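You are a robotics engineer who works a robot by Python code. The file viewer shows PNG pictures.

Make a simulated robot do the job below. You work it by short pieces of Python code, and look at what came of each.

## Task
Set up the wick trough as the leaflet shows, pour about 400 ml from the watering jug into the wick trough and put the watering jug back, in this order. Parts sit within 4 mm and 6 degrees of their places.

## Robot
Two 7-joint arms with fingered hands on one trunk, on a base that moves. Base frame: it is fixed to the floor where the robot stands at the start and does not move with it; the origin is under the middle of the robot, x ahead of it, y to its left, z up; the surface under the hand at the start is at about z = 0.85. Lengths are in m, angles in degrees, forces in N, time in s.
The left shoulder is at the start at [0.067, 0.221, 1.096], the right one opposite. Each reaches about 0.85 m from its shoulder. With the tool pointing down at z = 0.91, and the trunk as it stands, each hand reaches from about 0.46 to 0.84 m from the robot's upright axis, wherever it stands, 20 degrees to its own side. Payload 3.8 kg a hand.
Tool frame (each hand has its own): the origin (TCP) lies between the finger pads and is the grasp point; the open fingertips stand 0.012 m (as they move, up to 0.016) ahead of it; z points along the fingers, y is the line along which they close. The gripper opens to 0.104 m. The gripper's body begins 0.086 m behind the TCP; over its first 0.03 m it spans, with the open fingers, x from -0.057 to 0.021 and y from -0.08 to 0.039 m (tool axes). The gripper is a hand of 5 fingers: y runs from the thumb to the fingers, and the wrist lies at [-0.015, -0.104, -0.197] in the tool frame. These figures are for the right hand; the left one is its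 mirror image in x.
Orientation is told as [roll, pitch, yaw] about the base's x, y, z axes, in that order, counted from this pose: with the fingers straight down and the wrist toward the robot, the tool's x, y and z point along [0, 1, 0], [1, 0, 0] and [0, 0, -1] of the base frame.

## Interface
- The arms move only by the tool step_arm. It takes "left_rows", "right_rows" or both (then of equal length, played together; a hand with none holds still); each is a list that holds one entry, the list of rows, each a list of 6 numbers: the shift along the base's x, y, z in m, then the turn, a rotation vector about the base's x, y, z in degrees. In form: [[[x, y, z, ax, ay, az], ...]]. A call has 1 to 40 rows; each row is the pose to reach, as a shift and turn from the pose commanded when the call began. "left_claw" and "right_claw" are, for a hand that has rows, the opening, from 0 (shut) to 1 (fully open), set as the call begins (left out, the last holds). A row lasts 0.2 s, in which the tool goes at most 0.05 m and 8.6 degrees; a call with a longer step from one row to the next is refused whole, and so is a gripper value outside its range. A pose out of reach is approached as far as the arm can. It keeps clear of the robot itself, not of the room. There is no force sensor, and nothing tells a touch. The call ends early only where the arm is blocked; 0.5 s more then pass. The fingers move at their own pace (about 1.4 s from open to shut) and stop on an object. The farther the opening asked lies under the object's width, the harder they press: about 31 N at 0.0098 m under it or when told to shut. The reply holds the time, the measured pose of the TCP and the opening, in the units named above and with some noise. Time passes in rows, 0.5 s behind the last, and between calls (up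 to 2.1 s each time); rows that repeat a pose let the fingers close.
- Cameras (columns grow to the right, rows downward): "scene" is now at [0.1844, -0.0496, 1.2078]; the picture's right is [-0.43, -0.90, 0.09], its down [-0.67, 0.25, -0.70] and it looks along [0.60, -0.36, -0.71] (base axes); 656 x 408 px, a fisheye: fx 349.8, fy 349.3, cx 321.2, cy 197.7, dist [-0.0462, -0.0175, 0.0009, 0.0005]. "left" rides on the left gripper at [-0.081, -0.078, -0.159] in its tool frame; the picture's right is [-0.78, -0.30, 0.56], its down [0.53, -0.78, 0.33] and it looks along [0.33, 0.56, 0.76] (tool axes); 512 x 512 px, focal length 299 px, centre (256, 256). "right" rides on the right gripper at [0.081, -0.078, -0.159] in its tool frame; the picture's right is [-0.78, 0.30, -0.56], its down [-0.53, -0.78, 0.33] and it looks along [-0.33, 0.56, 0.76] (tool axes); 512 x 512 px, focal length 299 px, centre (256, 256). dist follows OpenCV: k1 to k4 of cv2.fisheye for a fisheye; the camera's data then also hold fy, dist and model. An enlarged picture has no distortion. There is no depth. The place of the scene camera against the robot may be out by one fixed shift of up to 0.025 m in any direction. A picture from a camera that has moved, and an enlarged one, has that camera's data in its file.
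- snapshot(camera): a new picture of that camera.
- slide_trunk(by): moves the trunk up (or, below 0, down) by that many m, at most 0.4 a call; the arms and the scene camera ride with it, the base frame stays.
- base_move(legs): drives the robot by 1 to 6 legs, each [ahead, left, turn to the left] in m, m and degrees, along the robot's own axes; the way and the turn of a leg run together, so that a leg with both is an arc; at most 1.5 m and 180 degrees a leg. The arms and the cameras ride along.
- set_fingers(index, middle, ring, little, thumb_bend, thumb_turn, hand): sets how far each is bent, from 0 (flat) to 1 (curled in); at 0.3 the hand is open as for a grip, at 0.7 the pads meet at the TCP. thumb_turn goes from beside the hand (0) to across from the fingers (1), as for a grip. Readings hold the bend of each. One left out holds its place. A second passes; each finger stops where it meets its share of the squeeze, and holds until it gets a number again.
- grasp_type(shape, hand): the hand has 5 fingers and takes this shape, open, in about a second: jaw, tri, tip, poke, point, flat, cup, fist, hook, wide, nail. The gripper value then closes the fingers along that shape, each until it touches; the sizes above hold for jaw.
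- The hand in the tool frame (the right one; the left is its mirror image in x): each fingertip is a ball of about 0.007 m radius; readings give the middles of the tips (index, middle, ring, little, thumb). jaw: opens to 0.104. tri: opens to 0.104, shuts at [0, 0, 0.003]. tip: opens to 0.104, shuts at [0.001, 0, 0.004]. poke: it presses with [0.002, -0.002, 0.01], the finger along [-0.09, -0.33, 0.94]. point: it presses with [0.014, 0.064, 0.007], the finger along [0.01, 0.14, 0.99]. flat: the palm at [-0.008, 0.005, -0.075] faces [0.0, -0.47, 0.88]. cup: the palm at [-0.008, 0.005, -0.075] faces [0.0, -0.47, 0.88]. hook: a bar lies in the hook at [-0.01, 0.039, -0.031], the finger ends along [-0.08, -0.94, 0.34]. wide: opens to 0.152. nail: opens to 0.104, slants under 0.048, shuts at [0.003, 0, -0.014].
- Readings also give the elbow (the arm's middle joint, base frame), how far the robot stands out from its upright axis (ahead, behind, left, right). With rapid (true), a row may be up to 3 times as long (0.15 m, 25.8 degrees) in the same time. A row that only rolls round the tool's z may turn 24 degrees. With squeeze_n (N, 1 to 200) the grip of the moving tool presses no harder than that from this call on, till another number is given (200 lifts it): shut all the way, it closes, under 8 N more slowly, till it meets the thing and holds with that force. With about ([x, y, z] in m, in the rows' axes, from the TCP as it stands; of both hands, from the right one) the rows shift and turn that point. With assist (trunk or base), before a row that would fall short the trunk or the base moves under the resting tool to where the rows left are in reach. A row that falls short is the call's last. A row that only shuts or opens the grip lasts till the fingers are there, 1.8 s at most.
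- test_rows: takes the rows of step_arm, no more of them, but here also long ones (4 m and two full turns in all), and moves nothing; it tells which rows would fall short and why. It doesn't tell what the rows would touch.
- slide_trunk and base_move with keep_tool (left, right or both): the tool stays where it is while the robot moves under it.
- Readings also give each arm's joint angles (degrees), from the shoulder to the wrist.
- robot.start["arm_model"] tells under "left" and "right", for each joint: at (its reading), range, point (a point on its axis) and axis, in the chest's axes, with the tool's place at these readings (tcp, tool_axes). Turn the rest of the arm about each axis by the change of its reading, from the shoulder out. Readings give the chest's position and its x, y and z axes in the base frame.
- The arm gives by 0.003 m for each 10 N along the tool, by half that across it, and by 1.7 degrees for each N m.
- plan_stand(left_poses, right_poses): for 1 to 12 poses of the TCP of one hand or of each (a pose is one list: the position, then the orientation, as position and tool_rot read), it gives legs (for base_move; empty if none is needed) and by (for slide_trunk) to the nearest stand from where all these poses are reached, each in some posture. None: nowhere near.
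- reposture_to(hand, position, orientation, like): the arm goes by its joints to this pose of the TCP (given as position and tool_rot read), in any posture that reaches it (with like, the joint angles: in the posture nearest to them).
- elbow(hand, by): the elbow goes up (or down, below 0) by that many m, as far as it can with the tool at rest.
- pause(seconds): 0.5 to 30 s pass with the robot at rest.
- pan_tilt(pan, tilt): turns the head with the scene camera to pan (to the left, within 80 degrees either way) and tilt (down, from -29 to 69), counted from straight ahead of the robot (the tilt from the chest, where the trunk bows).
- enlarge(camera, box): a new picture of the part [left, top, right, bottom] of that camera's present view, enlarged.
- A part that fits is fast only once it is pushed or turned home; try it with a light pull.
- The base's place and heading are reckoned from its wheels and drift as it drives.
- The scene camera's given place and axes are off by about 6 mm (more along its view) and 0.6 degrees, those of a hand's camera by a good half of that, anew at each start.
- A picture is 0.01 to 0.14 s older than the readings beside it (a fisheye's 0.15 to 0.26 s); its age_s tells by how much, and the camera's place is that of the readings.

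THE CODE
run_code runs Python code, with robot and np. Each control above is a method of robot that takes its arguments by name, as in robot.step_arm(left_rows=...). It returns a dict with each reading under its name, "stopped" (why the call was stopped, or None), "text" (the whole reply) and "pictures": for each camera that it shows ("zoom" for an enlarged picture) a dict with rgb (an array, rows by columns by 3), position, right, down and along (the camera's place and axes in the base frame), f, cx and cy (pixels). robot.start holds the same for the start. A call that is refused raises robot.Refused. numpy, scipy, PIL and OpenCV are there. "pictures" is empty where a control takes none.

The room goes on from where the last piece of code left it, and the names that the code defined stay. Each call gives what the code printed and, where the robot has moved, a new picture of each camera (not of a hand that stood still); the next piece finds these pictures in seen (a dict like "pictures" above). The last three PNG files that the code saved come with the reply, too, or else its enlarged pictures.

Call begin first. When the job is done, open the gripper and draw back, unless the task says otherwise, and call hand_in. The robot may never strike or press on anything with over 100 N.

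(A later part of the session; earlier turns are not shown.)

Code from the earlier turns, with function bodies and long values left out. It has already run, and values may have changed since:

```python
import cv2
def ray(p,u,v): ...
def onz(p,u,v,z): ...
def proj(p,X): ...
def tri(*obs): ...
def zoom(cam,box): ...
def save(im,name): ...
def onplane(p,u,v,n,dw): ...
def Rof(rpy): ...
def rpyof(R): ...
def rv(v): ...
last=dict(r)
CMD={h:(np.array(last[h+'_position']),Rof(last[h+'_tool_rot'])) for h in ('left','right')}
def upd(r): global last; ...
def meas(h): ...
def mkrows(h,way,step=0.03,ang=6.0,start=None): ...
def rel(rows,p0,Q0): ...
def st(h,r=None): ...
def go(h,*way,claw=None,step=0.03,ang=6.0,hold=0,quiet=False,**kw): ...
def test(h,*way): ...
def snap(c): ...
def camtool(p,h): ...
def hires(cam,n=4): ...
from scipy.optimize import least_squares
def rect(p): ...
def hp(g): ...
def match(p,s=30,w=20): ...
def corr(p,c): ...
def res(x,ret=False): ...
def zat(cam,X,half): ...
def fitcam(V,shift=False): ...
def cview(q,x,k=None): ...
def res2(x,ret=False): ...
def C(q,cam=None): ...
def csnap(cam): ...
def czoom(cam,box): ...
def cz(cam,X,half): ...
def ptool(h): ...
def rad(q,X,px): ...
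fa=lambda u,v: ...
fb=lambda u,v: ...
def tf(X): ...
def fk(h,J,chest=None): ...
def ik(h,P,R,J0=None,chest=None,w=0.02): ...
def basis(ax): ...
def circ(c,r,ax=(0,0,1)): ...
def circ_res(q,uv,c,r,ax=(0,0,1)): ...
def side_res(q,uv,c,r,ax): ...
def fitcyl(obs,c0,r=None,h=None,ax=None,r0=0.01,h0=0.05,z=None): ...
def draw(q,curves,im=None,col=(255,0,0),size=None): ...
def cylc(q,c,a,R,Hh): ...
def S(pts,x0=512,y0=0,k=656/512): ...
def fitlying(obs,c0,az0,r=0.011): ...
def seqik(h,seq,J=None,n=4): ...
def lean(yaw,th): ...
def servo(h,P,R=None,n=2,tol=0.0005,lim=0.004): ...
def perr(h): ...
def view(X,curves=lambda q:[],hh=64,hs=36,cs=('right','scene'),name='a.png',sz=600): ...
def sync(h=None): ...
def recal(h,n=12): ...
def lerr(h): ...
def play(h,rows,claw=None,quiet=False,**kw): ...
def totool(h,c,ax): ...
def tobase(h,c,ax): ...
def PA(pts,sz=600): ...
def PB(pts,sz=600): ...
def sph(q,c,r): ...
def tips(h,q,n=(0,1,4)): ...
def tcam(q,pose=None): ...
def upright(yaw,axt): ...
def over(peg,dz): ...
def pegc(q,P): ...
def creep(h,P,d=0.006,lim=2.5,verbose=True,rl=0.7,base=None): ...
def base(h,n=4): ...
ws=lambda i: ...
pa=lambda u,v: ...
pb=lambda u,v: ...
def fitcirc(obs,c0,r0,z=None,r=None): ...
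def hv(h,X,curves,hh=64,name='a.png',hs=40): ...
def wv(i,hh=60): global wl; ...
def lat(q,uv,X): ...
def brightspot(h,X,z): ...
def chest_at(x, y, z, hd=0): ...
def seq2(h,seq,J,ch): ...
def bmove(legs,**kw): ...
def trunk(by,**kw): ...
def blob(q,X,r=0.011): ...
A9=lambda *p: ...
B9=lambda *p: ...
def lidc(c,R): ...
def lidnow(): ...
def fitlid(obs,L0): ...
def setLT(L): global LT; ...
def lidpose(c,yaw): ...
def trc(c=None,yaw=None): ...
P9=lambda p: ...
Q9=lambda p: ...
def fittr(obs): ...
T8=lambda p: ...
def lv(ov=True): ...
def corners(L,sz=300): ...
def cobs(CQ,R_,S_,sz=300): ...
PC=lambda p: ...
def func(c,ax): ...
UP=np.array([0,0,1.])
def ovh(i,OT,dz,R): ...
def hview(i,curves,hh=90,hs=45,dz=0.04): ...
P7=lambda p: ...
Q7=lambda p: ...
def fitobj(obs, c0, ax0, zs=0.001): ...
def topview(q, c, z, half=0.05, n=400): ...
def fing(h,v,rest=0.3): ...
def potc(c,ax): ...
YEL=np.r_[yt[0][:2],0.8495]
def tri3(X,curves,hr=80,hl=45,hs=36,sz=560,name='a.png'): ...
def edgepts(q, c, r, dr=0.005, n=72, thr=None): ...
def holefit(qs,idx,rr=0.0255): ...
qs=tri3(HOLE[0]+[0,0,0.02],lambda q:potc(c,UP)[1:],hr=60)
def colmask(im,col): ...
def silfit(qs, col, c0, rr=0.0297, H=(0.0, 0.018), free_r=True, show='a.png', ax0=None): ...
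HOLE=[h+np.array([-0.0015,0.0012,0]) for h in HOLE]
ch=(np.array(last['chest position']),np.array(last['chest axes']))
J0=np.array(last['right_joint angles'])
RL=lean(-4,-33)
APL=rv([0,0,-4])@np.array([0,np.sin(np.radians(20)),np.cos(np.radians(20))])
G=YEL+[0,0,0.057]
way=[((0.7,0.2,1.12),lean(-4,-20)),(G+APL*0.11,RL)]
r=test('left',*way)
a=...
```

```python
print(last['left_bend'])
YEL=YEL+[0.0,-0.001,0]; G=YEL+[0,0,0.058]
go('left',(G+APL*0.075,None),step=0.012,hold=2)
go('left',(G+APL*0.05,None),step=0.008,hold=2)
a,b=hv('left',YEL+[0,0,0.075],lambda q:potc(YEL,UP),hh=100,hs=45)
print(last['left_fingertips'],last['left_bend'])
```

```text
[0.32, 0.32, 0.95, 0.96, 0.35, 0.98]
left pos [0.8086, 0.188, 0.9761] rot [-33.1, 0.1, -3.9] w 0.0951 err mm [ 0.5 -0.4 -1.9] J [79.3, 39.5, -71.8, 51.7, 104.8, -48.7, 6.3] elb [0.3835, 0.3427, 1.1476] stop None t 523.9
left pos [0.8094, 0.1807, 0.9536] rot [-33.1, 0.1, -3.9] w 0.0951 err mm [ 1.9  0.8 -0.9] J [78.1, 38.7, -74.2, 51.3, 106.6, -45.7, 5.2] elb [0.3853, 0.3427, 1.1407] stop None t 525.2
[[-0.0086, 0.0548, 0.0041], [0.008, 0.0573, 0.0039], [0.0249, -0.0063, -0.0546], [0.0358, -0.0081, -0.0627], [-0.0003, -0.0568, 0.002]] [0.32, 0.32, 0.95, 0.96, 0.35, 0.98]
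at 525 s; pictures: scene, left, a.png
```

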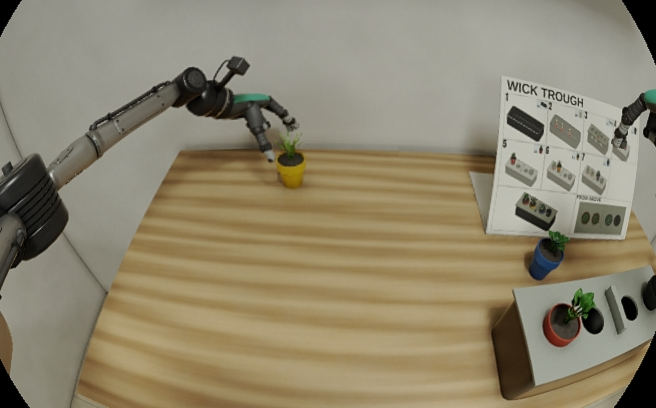

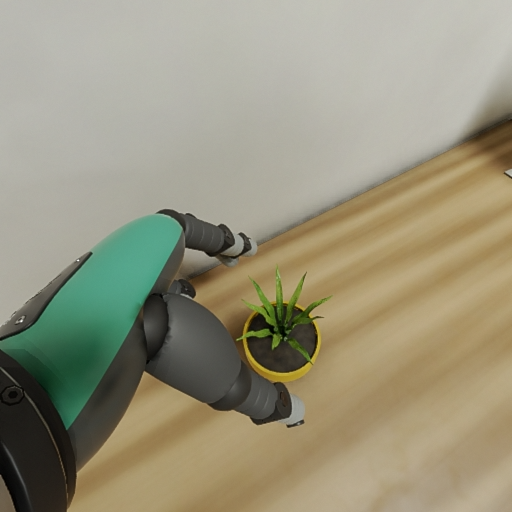

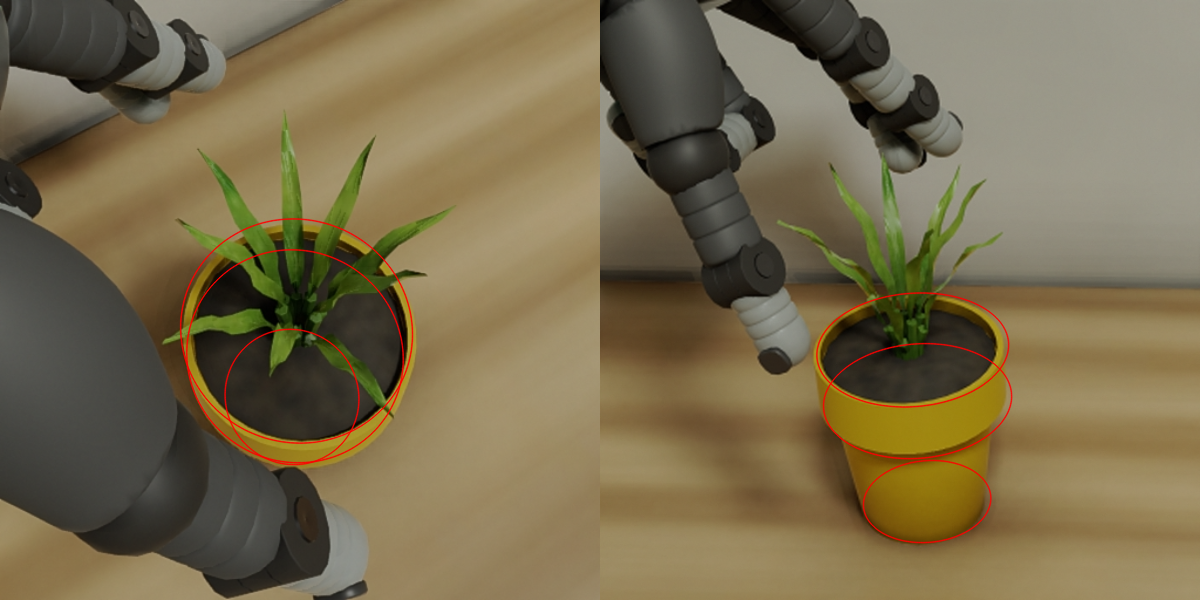

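```python
G=G+[-0.0015,0,0]
go('left',(G+APL*0.025,None),step=0.005,hold=2)
a,b=hv('left',YEL+[0,0,0.075],lambda q:potc(YEL,UP),hh=100,hs=45,name='b.png')
x=silfit([b],'yellow',YEL+[0,0,0.043],show=None) if False else None
go('left',(G+APL*0.012,None),step=0.004,hold=2)
a,b=hv('left',YEL+[0,0,0.075],lambda q:potc(YEL,UP),hh=100,hs=45)
```

```text
left pos [0.8048, 0.172, 0.9295] rot [-33.1, 0.2, -3.9] w 0.0951 err mm [-0.6  0.7 -1.5] J [75.6, 37.8, -73.9, 51.2, 106.1, -43.4, 4.7] elb [0.3848, 0.3385, 1.131] stop None t 526.9
left pos [0.8071, 0.1659, 0.9159] rot [-33.1, 0.0, -4.0] w 0.0951 err mm [ 2.  -1.  -2.9] J [74.5, 36.7, -73.6, 50.1, 106.0, -42.4, 3.9] elb [0.3827, 0.3338, 1.124] stop None t 528.2
at 528 s; pictures: scene, left, b.png, a.png
```

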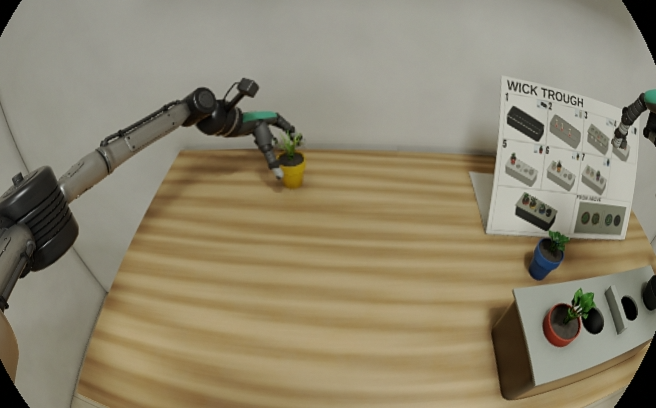

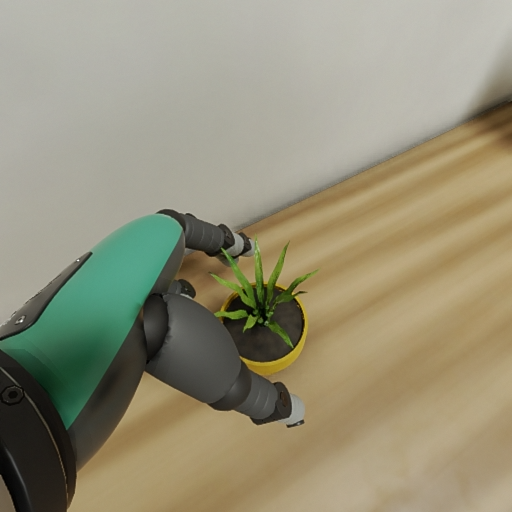

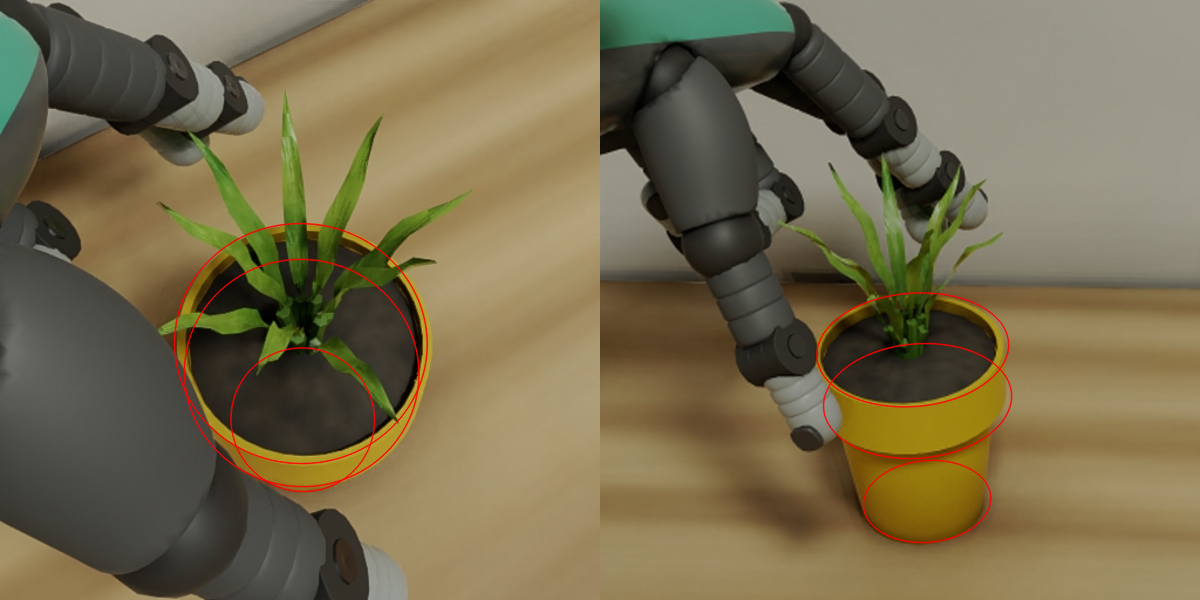

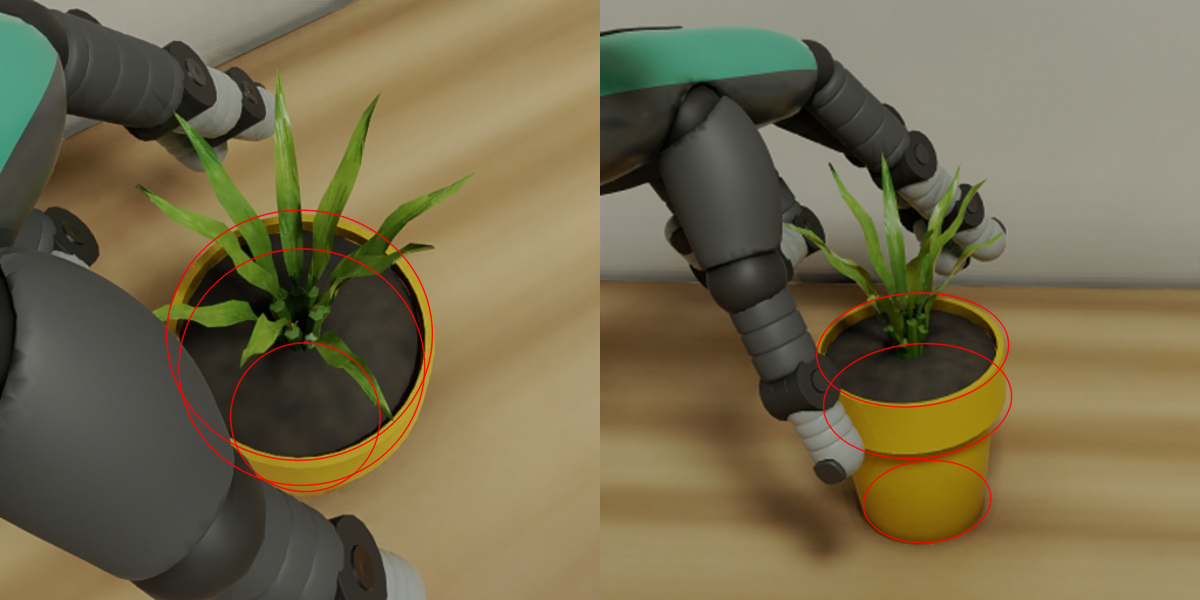

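```python
go('left',(G+[0,0,0.0015],None),step=0.003,hold=2)
a,b=hv('left',YEL+[0,0,0.075],lambda q:potc(YEL,UP),hh=100,hs=45,name='b.png')
go('left',(None,None),claw=0.65,hold=4)
a,b=hv('left',YEL+[0,0,0.075],lambda q:potc(YEL,UP),hh=100,hs=45)
print(last['left_fingertips'],last['left_bend'])
```

```text
left pos [0.805, 0.163, 0.9067] rot [-33.0, 0.0, -3.9] w 0.0951 err mm [ 0.2  0.2 -2.3] J [73.6, 36.1, -73.5, 49.9, 105.8, -41.6, 3.7] elb [0.388, 0.3306, 1.1175] stop None t 529.5
left pos [0.8051, 0.1631, 0.9069] rot [-33.0, -0.1, -3.9] w 0.0681 err mm [ 0.3  0.3 -2.1] J [73.6, 36.1, -73.5, 49.9, 105.8, -41.6, 3.7] elb [0.388, 0.3306, 1.1175] stop None t 531.1
[[-0.0088, 0.0405, 0.0042], [0.0091, 0.0413, 0.0042], [0.0249, -0.0063, -0.0546], [0.0362, -0.0083, -0.062], [-0.0003, -0.041, 0.0035]] [0.43, 0.44, 0.95, 0.96, 0.44, 0.99]
at 531 s; pictures: scene, left, b.png, a.png
```

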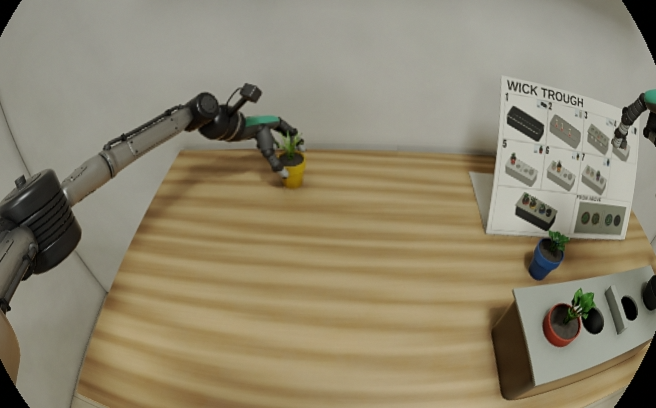

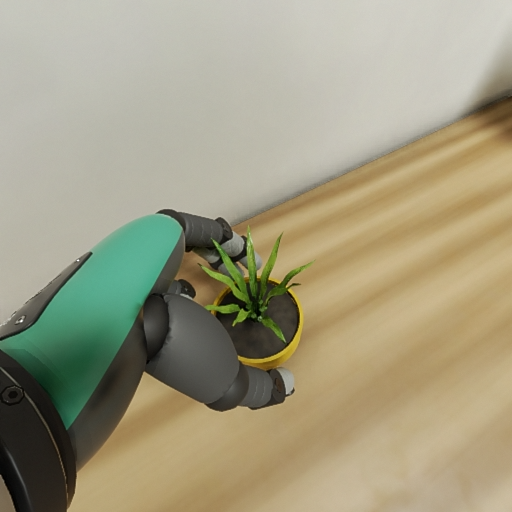

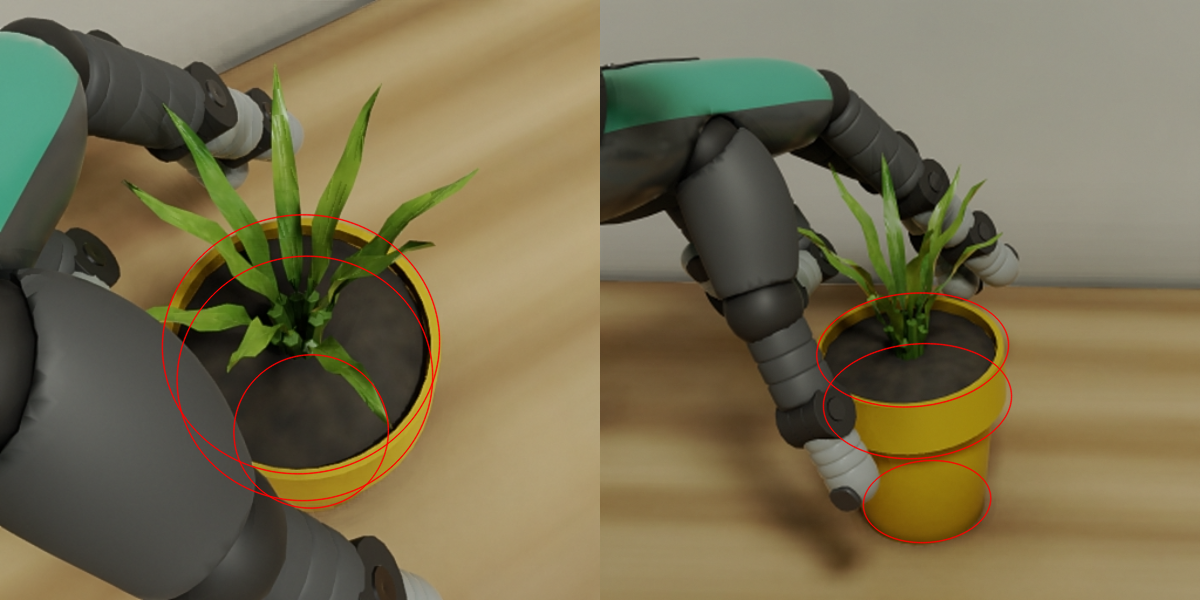

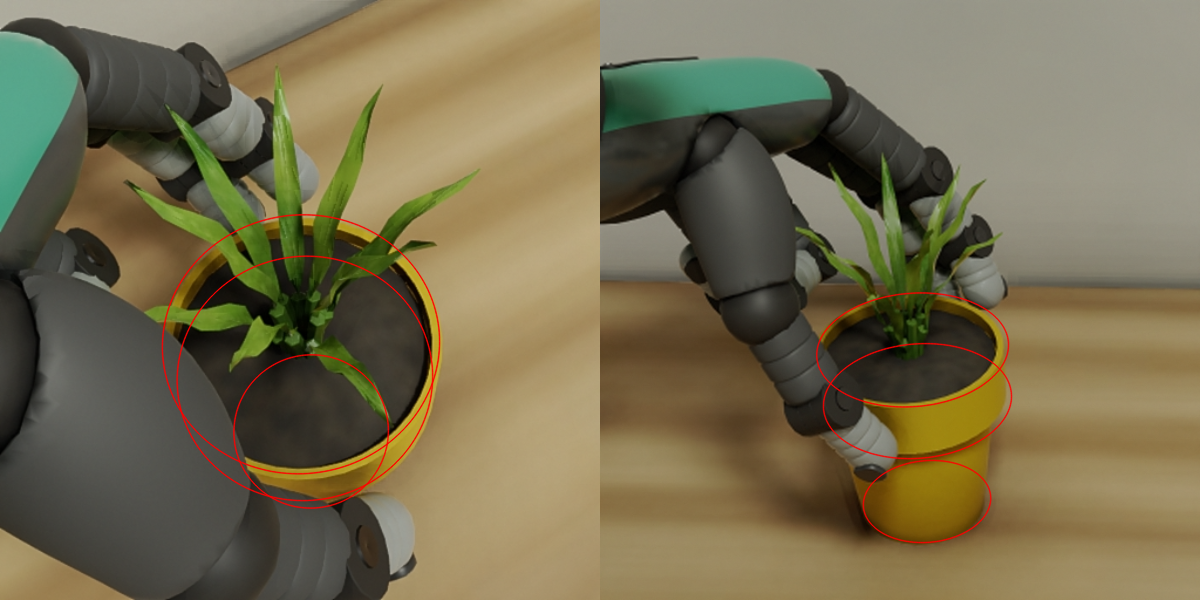

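```python
go('left',(None,None),claw=0.0,hold=7,squeeze_n=12)
print(last['left_fingertips'],last['left_bend'])
a,b=hv('left',YEL+[0,0,0.075],lambda q:potc(YEL,UP),hh=100,hs=45,name='b.png')
YT=totool('left',YEL,UP)
if 0.045<last['left_width']<0.062:
    go('left',(CMD['left'][0]+[0,0,0.015],None),step=0.004,hold=2)
    c,ax=tobase('left',*YT)
    a,b=hv('left',c+[0,0,0.06],lambda q:potc(c,ax),hh=100,hs=45)
```

```text
left pos [0.8051, 0.1631, 0.9067] rot [-33.0, 0.0, -3.9] w 0.0515 err mm [ 0.3  0.3 -2.3] J [73.6, 36.1, -73.5, 49.8, 105.8, -41.6, 3.7] elb [0.388, 0.3306, 1.1175] stop None t 533.7
[[-0.0095, 0.0319, 0.0036], [0.0082, 0.0325, 0.0037], [0.0256, -0.0054, -0.0647], [0.0374, -0.0047, -0.0702], [0.0003, -0.0351, 0.0031]] [0.51, 0.5, 1.0, 1.0, 0.49, 1.0]
left pos [0.8062, 0.1616, 0.922] rot [-33.0, -0.1, -3.9] w 0.0515 err mm [ 1.4 -1.2 -2. ] J [74.8, 37.1, -73.6, 51.6, 104.8, -42.5, 5.7] elb [0.3858, 0.3332, 1.127] stop None t 535.0
at 535 s; pictures: scene, left, b.png, a.png
```

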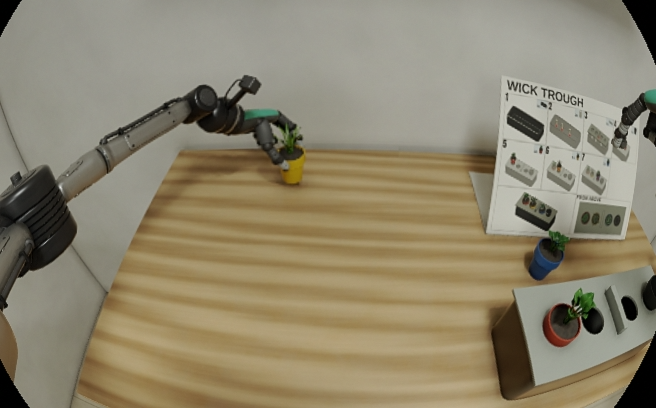

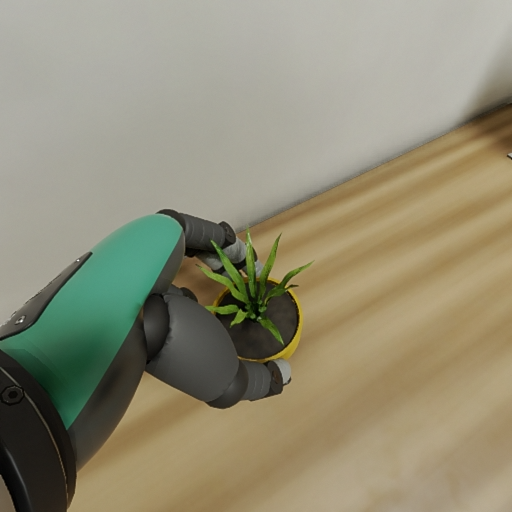

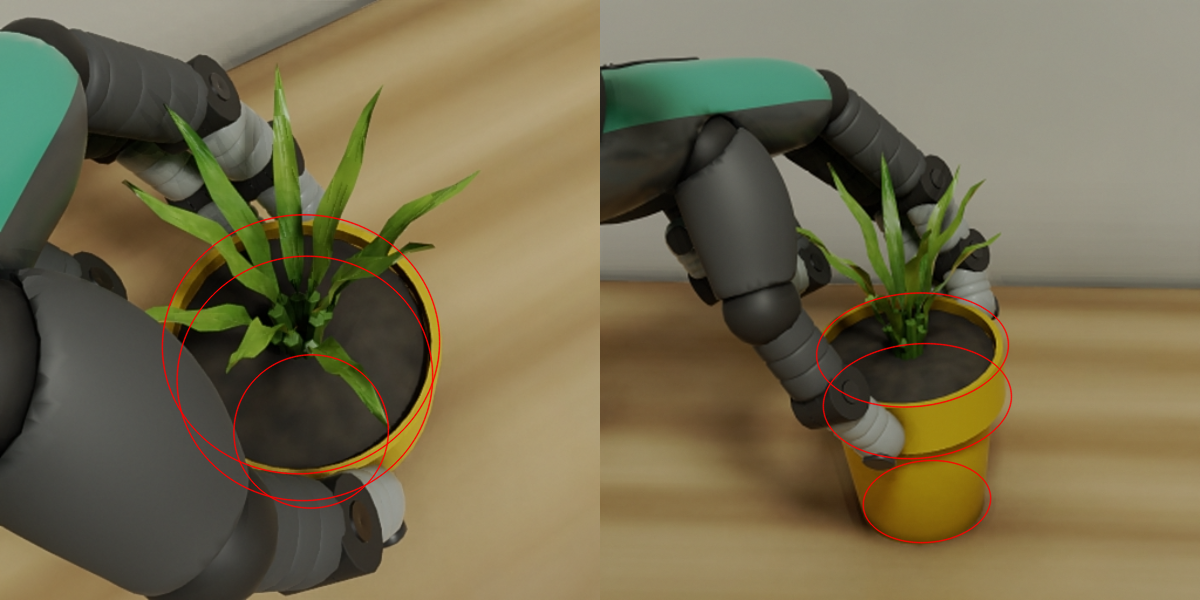

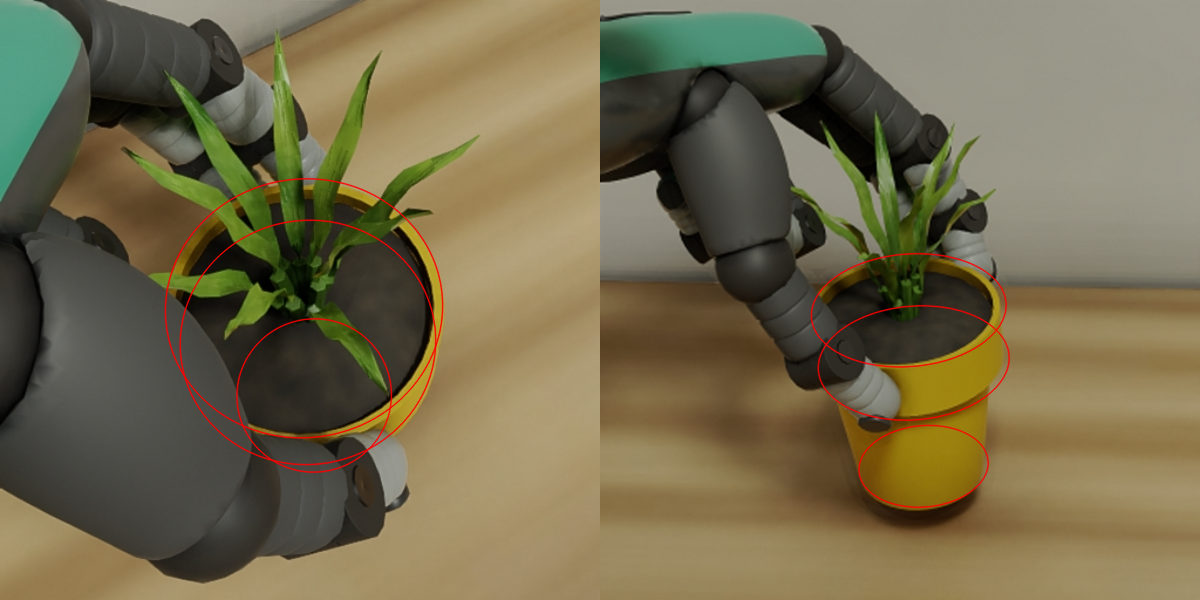

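```python
RL2=lean(40,-33); YS=np.array([0.68,-0.02,0.8495])
def tcpfor(c,OT,R): return np.array(c)-R@OT[0]
way=[(CMD['left'][0]+[0,0,0.025],None,0.01),(tcpfor(YS+[0,0,0.04],YT,RL2),RL2,0.015),(tcpfor(YS+[0,0,0.01],YT,RL2),RL2,0.008)]
r=test('left',*[w[:2] for w in way])
if 'every row' in r['text']:
    go('left',*way,ang=4,hold=2)
    c,ax=tobase('left',*YT)
    a,b=hv('left',c+[0,0,0.05],lambda q:potc(c,ax),hh=100,hs=45)
```

```text
every row is in reach
left fingertips at the last pose, as now bent (base frame): [[0.71, -0.008, 0.919], [0.702, 0.004, 0.91], [0.64, 0.02, 0.958], [0.631, 0.029, 0.956], [0.653, -0.044, 0.915]]
left pos [0.6793, -0.0201, 0.9165] rot [-33.0, -0.2, 40.0] w 0.0509 err mm [ 0.4  0.9 -2.5] J [75.1, 31.1, -89.2, 103.5, 23.0, -77.0, 132.4] elb [0.3979, 0.3091, 1.1138] stop None t 539.9
at 540 s; pictures: scene, left, a.png
```

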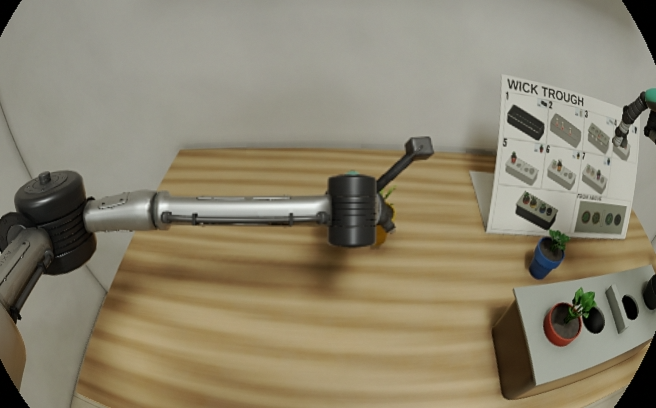

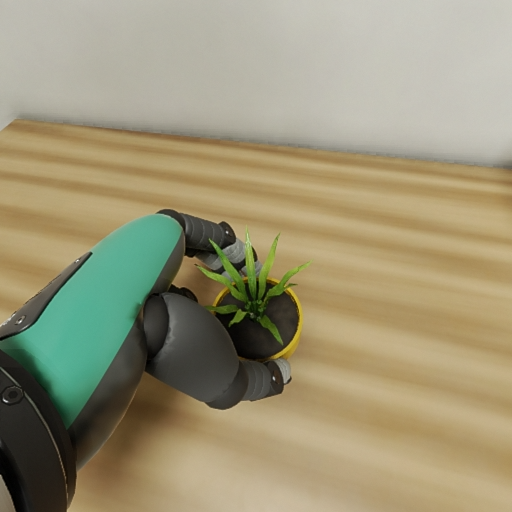

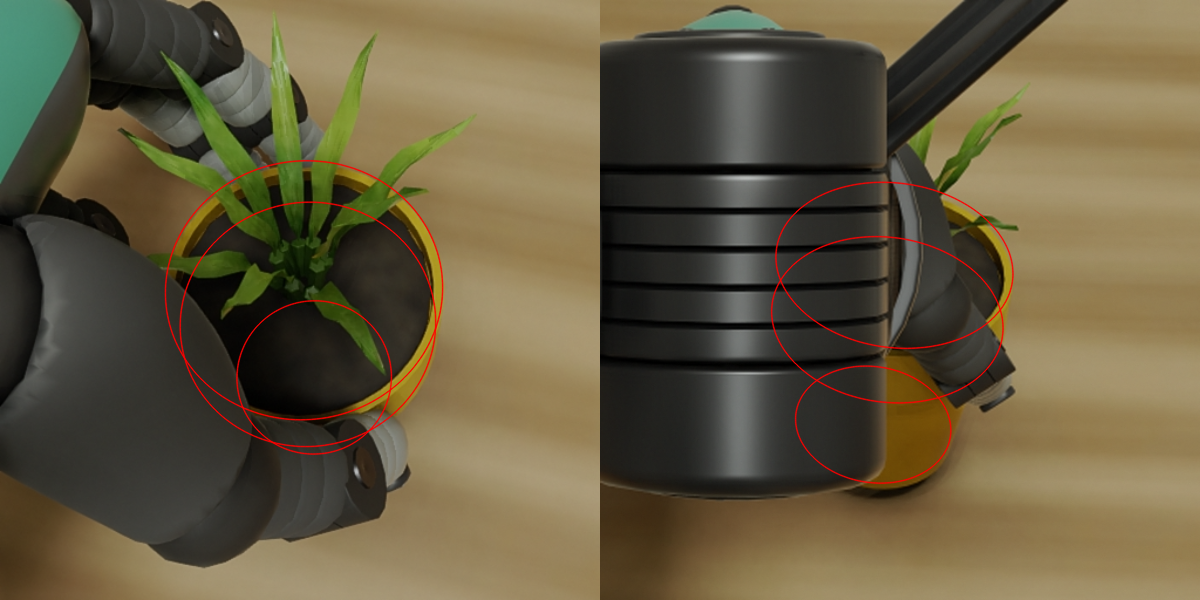

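```python
go('left',(tcpfor(YS+[0,0,0.0002],YT,RL2),None),step=0.002,hold=2)
go('left',(None,None),claw=0.95,hold=7)
a,b=hv('left',YS+[0,0,0.05],lambda q:potc(YS,UP),hh=100,hs=45,name='b.png')
AP2=rv([0,0,40])@np.array([0,np.sin(np.radians(22)),np.cos(np.radians(22))]); P=CMD['left'][0].copy()
go('left',(P+AP2*0.03,None,0.005),(P+AP2*0.11,None,0.012),hold=2)
a,b=hv('left',YS+[0,0,0.05],lambda q:potc(YS,UP),hh=70,hs=45)
```

```text
left pos [0.6803, -0.0214, 0.9078] rot [-33.2, -0.2, 40.0] w 0.051 err mm [ 1.4 -0.4 -1.4] J [75.2, 30.7, -90.7, 102.6, 22.5, -76.0, 133.6] elb [0.3973, 0.3058, 1.1116] stop None t 541.4
left pos [0.6802, -0.0213, 0.9078] rot [-33.2, -0.2, 40.0] w 0.0963 err mm [ 1.3 -0.3 -1.4] J [75.2, 30.8, -90.7, 102.6, 22.5, -76.0, 133.6] elb [0.3973, 0.3058, 1.1116] stop None t 544.4
left pos [0.6531, 0.0106, 1.0099] rot [-33.2, -0.3, 40.0] w 0.0963 err mm [ 0.7  0.1 -1.3] J [81.7, 39.6, -82.7, 116.5, 32.8, -84.9, 128.0] elb [0.3863, 0.3467, 1.1496] stop None t 547.6
at 548 s; pictures: scene, left, b.png, a.png
```

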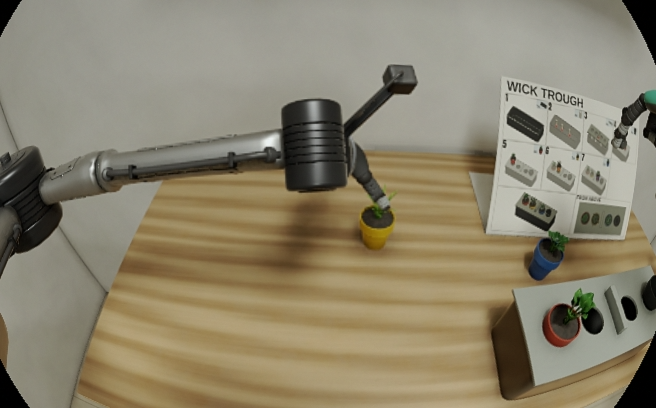

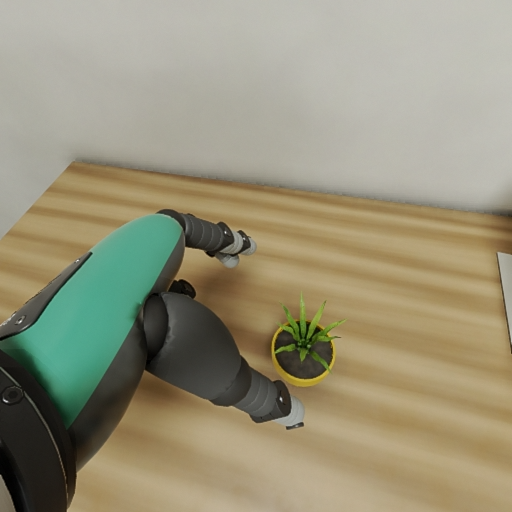

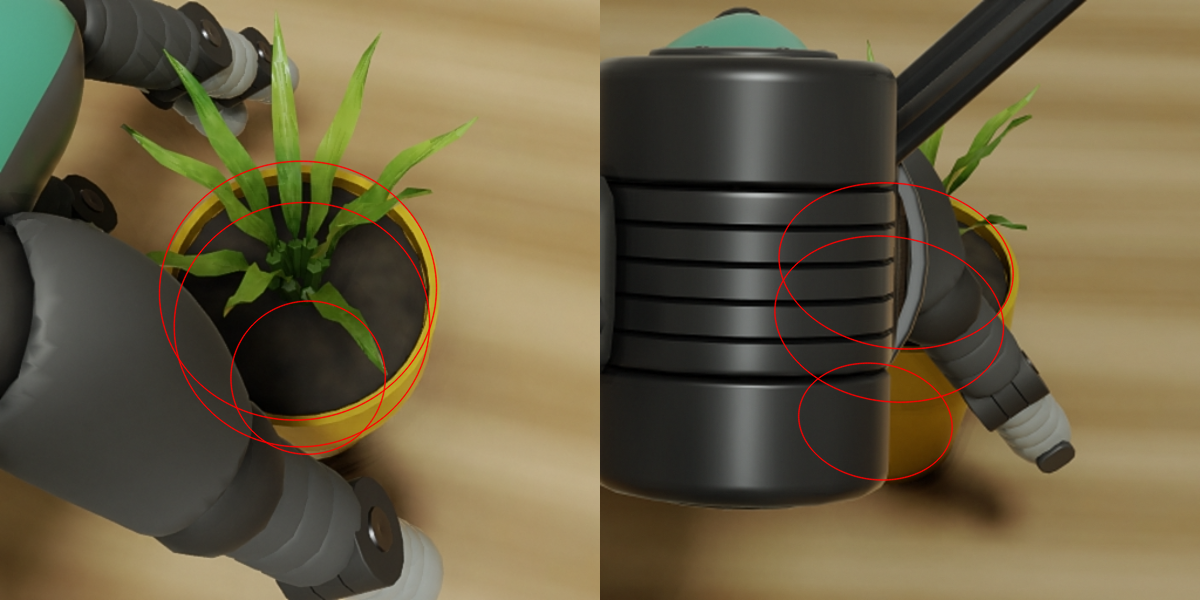

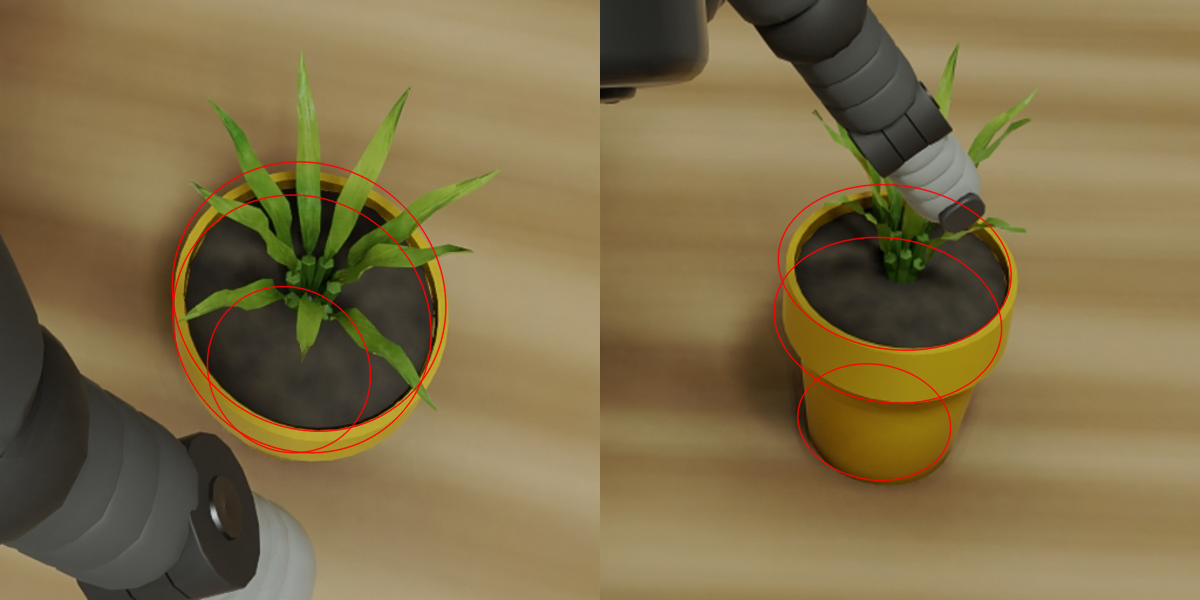

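```python
way=[((0.66,0.12,1.10),lean(20,-20)),((0.68,0.22,1.13),[0,0,-85])]
r=test('left',*way)
if 'every row' in r['text']: go('left',*way,hold=1)
YS=np.array([0.679,-0.022,0.8495])
def segd(X,a,b):
    t=np.clip((X-a)@(b-a)/((b-a)@(b-a)),0,1); return np.linalg.norm(a+t*(b-a)-X)
def armclear(h,J,ch,obs):
    p,Q,pts=fk(h,J,ch); out={}
    segs={'fore':(pts[3],pts[5],0.03),'elb':(pts[3],pts[3]+1e-4,0.06),'wr':(pts[5],pts[6],0.045),'hb':(pts[6],p+Q@[(-0.015 if h=='right' else 0.015),-0.035,-0.11],0.04)}
    for n,(X,r) in obs.items(): out[n]=min((round(segd(X,a,b)-rr-r,3),k) for k,(a,b,rr) in segs.items())
    return out
OBS={'red':(HOLE[0]+[0,0,0.045],0.03),'fun':(HOLE[3]+[0,0,0.02],0.035),'jug':(np.array([0.567,-0.71,1.0]),0.07)}
for z in (1.21,1.30,1.36):
    ch=chest_at(0.117,-0.036,z); J=np.array(last['right_joint angles']); print(z)
    for P,R in [((0.62,-0.15,1.1),lean(-10,20)),(YS+[0,0,0.058],lean(-20,33)),(HOLE[1]+[0,0,0.1],lean(2,33)),(HOLE[1]+[0,0,0.017],lean(2,33))]:
        J,e,m=ik('right',np.array(P),R,J,ch); print('  ',J.round(),e,m,armclear('right',J,ch,OBS))
```

```text
every row is in reach
left fingertips at the last pose, as now bent (base frame): [[0.676, 0.164, 1.124], [0.693, 0.165, 1.124], [0.705, 0.229, 1.183], [0.716, 0.231, 1.19], [0.676, 0.278, 1.126]]
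left pos [0.68, 0.2199, 1.1269] rot [0.0, -0.1, -85.1] w 0.0964 err mm [ 0.  -0.1 -3.1] J [93.7, 43.3, -63.8, 58.5, 110.9, -97.1, -63.9] elb [0.3764, 0.3627, 1.2131] stop None t 552.9
1.21
   [ 82.  55. -62. 120.  61. -80.  79.] 0.0 23.6 {'red': (np.float64(0.176), 'hb'), 'fun': (np.float64(0.18), 'elb'), 'jug': (np.float64(0.238), 'elb')}
   [ 61.  31. -74. 101.  22. -63. 105.] 0.0 43.2 {'red': (np.float64(0.017), 'fore'), 'fun': (np.float64(0.136), 'elb'), 'jug': (np.float64(0.253), 'elb')}
   [ -1.  37.  42. 127.  80. -98.  19.] 0.0 16.9 {'red': (np.float64(0.133), 'hb'), 'fun': (np.float64(0.128), 'hb'), 'jug': (np.float64(0.213), 'hb')}
   [ -9.  28.  39. 125.  74. -90.   8.] 0.0 18.9 {'red': (np.float64(0.088), 'hb'), 'fun': (np.float64(0.07), 'hb'), 'jug': (np.float64(0.185), 'wr')}
1.3
   [ 69.  54. -69. 116.  50. -69.  79.] 0.0 28.2 {'red': (np.float64(0.176), 'hb'), 'fun': (np.float64(0.247), 'elb'), 'jug': (np.float64(0.291), 'elb')}
   [ 49.  25. -75.  84.  15. -49. 105.] 0.0 47.9 {'red': (np.float64(0.062), 'fore'), 'fun': (np.float64(0.205), 'elb'), 'jug': (np.float64(0.311), 'elb')}
   [-10.  30.  34. 120.  71. -88.   7.] 0.0 23.7 {'red': (np.float64(0.133), 'hb'), 'fun': (np.float64(0.128), 'hb'), 'jug': (np.float64(0.213), 'hb')}
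   [-15.  24.  30. 114.  68. -79.  -3.] 0.0 30.4 {'red': (np.float64(0.088), 'hb'), 'fun': (np.float64(0.07), 'hb'), 'jug': (np.float64(0.185), 'wr')}
1.36
   [ 62.  51. -70. 110.  43. -63.  79.] 0.0 34.2 {'red': (np.float64(0.176), 'hb'), 'fun': (np.float64(0.284), 'elb'), 'jug': (np.float64(0.326), 'elb')}
   [ 45.  18. -72.  68.  11. -40. 102.] 0.0 40.8 {'red': (np.float64(0.09), 'fore'), 'fun': (np.float64(0.26), 'elb'), 'jug': (np.float64(0.362), 'elb')}
   [-16.  35.  26. 113.  73. -73.   3.] 0.0 31.1 {'red': (np.float64(0.133), 'hb'), 'fun': (np.float64(0.128), 'hb'), 'jug': (np.float64(0.213), 'hb')}
   [-16.  31.  21. 103.  72. -66.  -8.] 0.0 40.5 {'red': (np.float64(0.088), 'hb'), 'fun': (np.float64(0.07), 'hb'), 'jug': (np.float64(0.185), 'wr')}
at 553 s; pictures: scene, left
```

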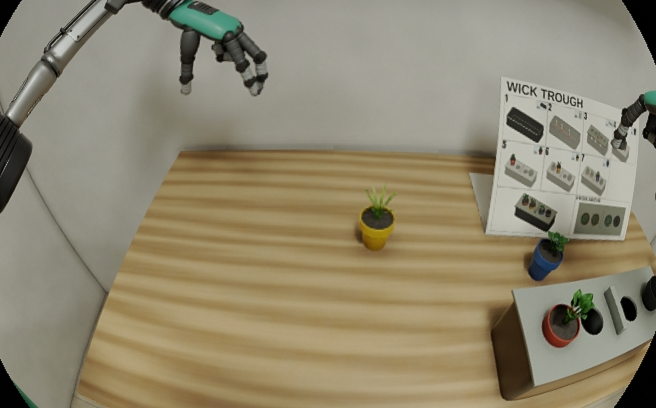

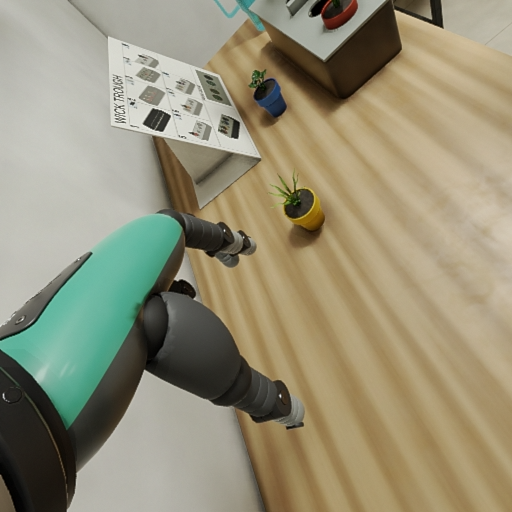

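```python
r=trunk(0.13,keep_tool='both')
upd(robot.pan_tilt(pan=-12,tilt=48))
def apr(ps,a=20): return rv([0,0,ps])@np.array([0,-np.sin(np.radians(a)),np.cos(np.radians(a))])
PS=-20; RR=lean(PS,33); G=YS+[0,0,0.058]
way=[((0.62,-0.17,1.13),lean(-5,15)),(G+apr(PS)*0.11,RR)]
r=test('right',*way,(G,RR))
def chs(): return (np.array(last['chest position']),np.array(last['chest axes']))
if 'every row' in r['text']:
    go('right',*way,claw=0.95,hold=2)
    print(armclear('right',last['right_joint angles'],chs(),OBS))
    qs=tri3(YS+[0,0,0.06],lambda q:potc(YS,UP),hr=70,hl=50,hs=36)
```

```text
None [0.0868, -0.0391, 1.3366] [-0.408, 0.049]
every row is in reach
right fingertips at the last pose, as now bent (base frame): [[0.73, -0.03, 0.911], [0.725, -0.044, 0.901], [0.655, -0.067, 0.942], [0.649, -0.08, 0.941], [0.631, -0.002, 0.907]]
right pos [0.663, -0.0562, 1.0128] rot [32.8, 0.3, -20.0] w 0.0951 err mm [-3.1  1.2  1.9] J [56.2, 35.3, -76.1, 98.8, 23.0, -56.3, 105.1] elb [0.3427, -0.4084, 1.198] stop None t 560.1
{'red': (np.float64(0.131), 'fore'), 'fun': (np.float64(0.222), 'elb'), 'jug': (np.float64(0.298), 'elb')}
at 560 s; pictures: scene, right, a.png
```

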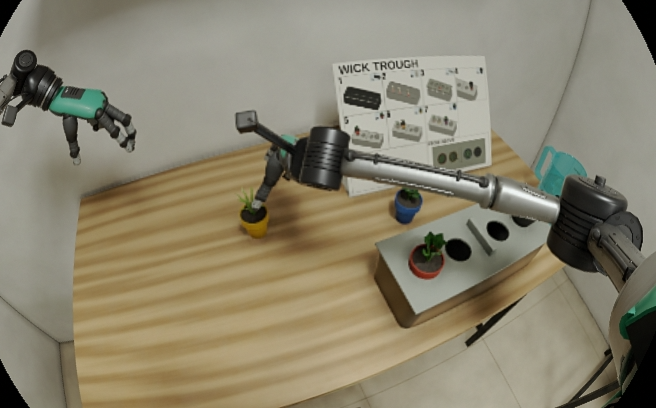

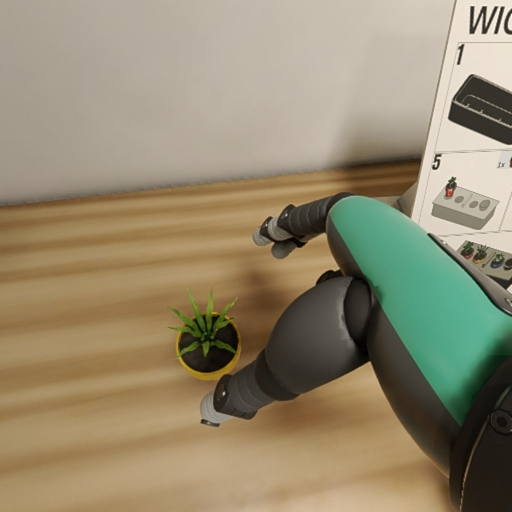

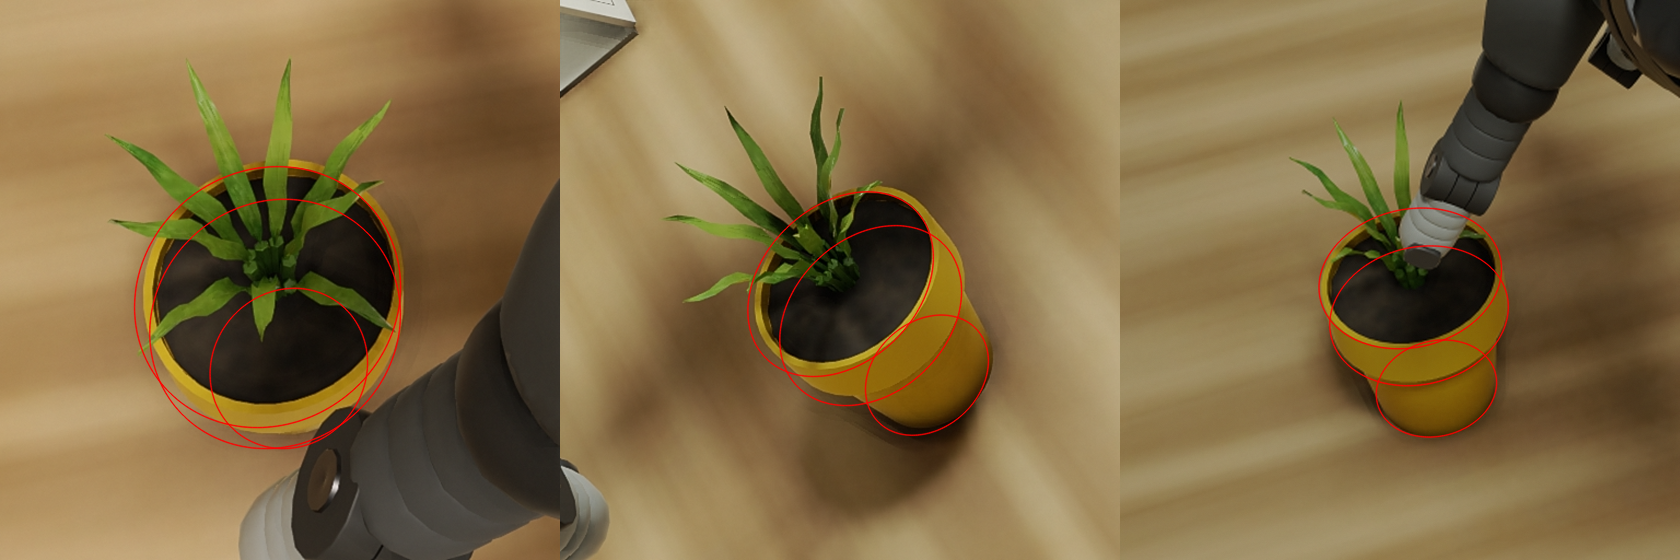

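```python
q=qs[0]; sc=q['rgb'].shape[0]/560
cR=onz(q,273.5*sc,285.5*sc,0.8495+0.061); cM=onz(q,268.5*sc,296.5*sc,0.8495+0.061); YR=YS+(cR-cM); print(YR)
for uv,hh,tgt in [((108,135),51,173),((188,60),47,130),((290,58),56,90),((390,100),52,51),((384,181),58,10),((396,331),45,-29),((262,340),58,-68),((143,350),50,-106),((108,220),58,-146)]:
    X=onz(q,uv[0]*sc,uv[1]*sc,0.8495+0.061+hh/1000)-YR; az=np.degrees(np.arctan2(X[1],X[0])); print(round(az),round(np.hypot(*X[:2])*1000),'turn',round((tgt-80.45-az+180)%360-180,1))
G=YR+[0,0,0.057]
go('right',(G+apr(PS)*0.075,None),step=0.012,hold=1)
go('right',(G+apr(PS)*0.04,None),step=0.008,hold=2)
go('right',(G+apr(PS)*0.018,None),step=0.005,hold=2)
print(armclear('right',last['right_joint angles'],chs(),OBS))
qs=tri3(YR+[0,0,0.07],lambda q:potc(YR,UP),hr=100,hl=60,hs=40)
```

```text
[ 0.6815 -0.023   0.8495]
67 31 turn 25.8
26 35 turn 23.3
-14 27 turn 23.9
-56 33 turn 26.3
-94 26 turn 23.6
-134 38 turn 24.1
-172 31 turn 24.0
149 35 turn 24.7
108 26 turn 25.7
right pos [0.6724, -0.0456, 0.9785] rot [32.8, 0.3, -20.0] w 0.0951 err mm [-0.3  1.5  1.5] J [54.5, 31.5, -77.8, 92.0, 19.8, -52.2, 106.3] elb [0.3443, -0.385, 1.1873] stop None t 561.3
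right pos [0.6771, -0.0356, 0.9458] rot [32.7, 0.3, -20.1] w 0.0951 err mm [0.3 0.3 1.7] J [52.0, 27.4, -78.2, 85.2, 16.4, -48.7, 107.1] elb [0.3447, -0.372, 1.1728] stop None t 563.1
right pos [0.6795, -0.0279, 0.9239] rot [32.9, 0.2, -20.0] w 0.0951 err mm [0.1 0.9 0.5] J [51.2, 24.8, -79.4, 80.8, 14.3, -46.3, 108.6] elb [0.3452, -0.3558, 1.1686] stop None t 564.7
{'red': (np.float64(0.084), 'fore'), 'fun': (np.float64(0.223), 'elb'), 'jug': (np.float64(0.319), 'elb')}
at 565 s; pictures: scene, right, a.png
```

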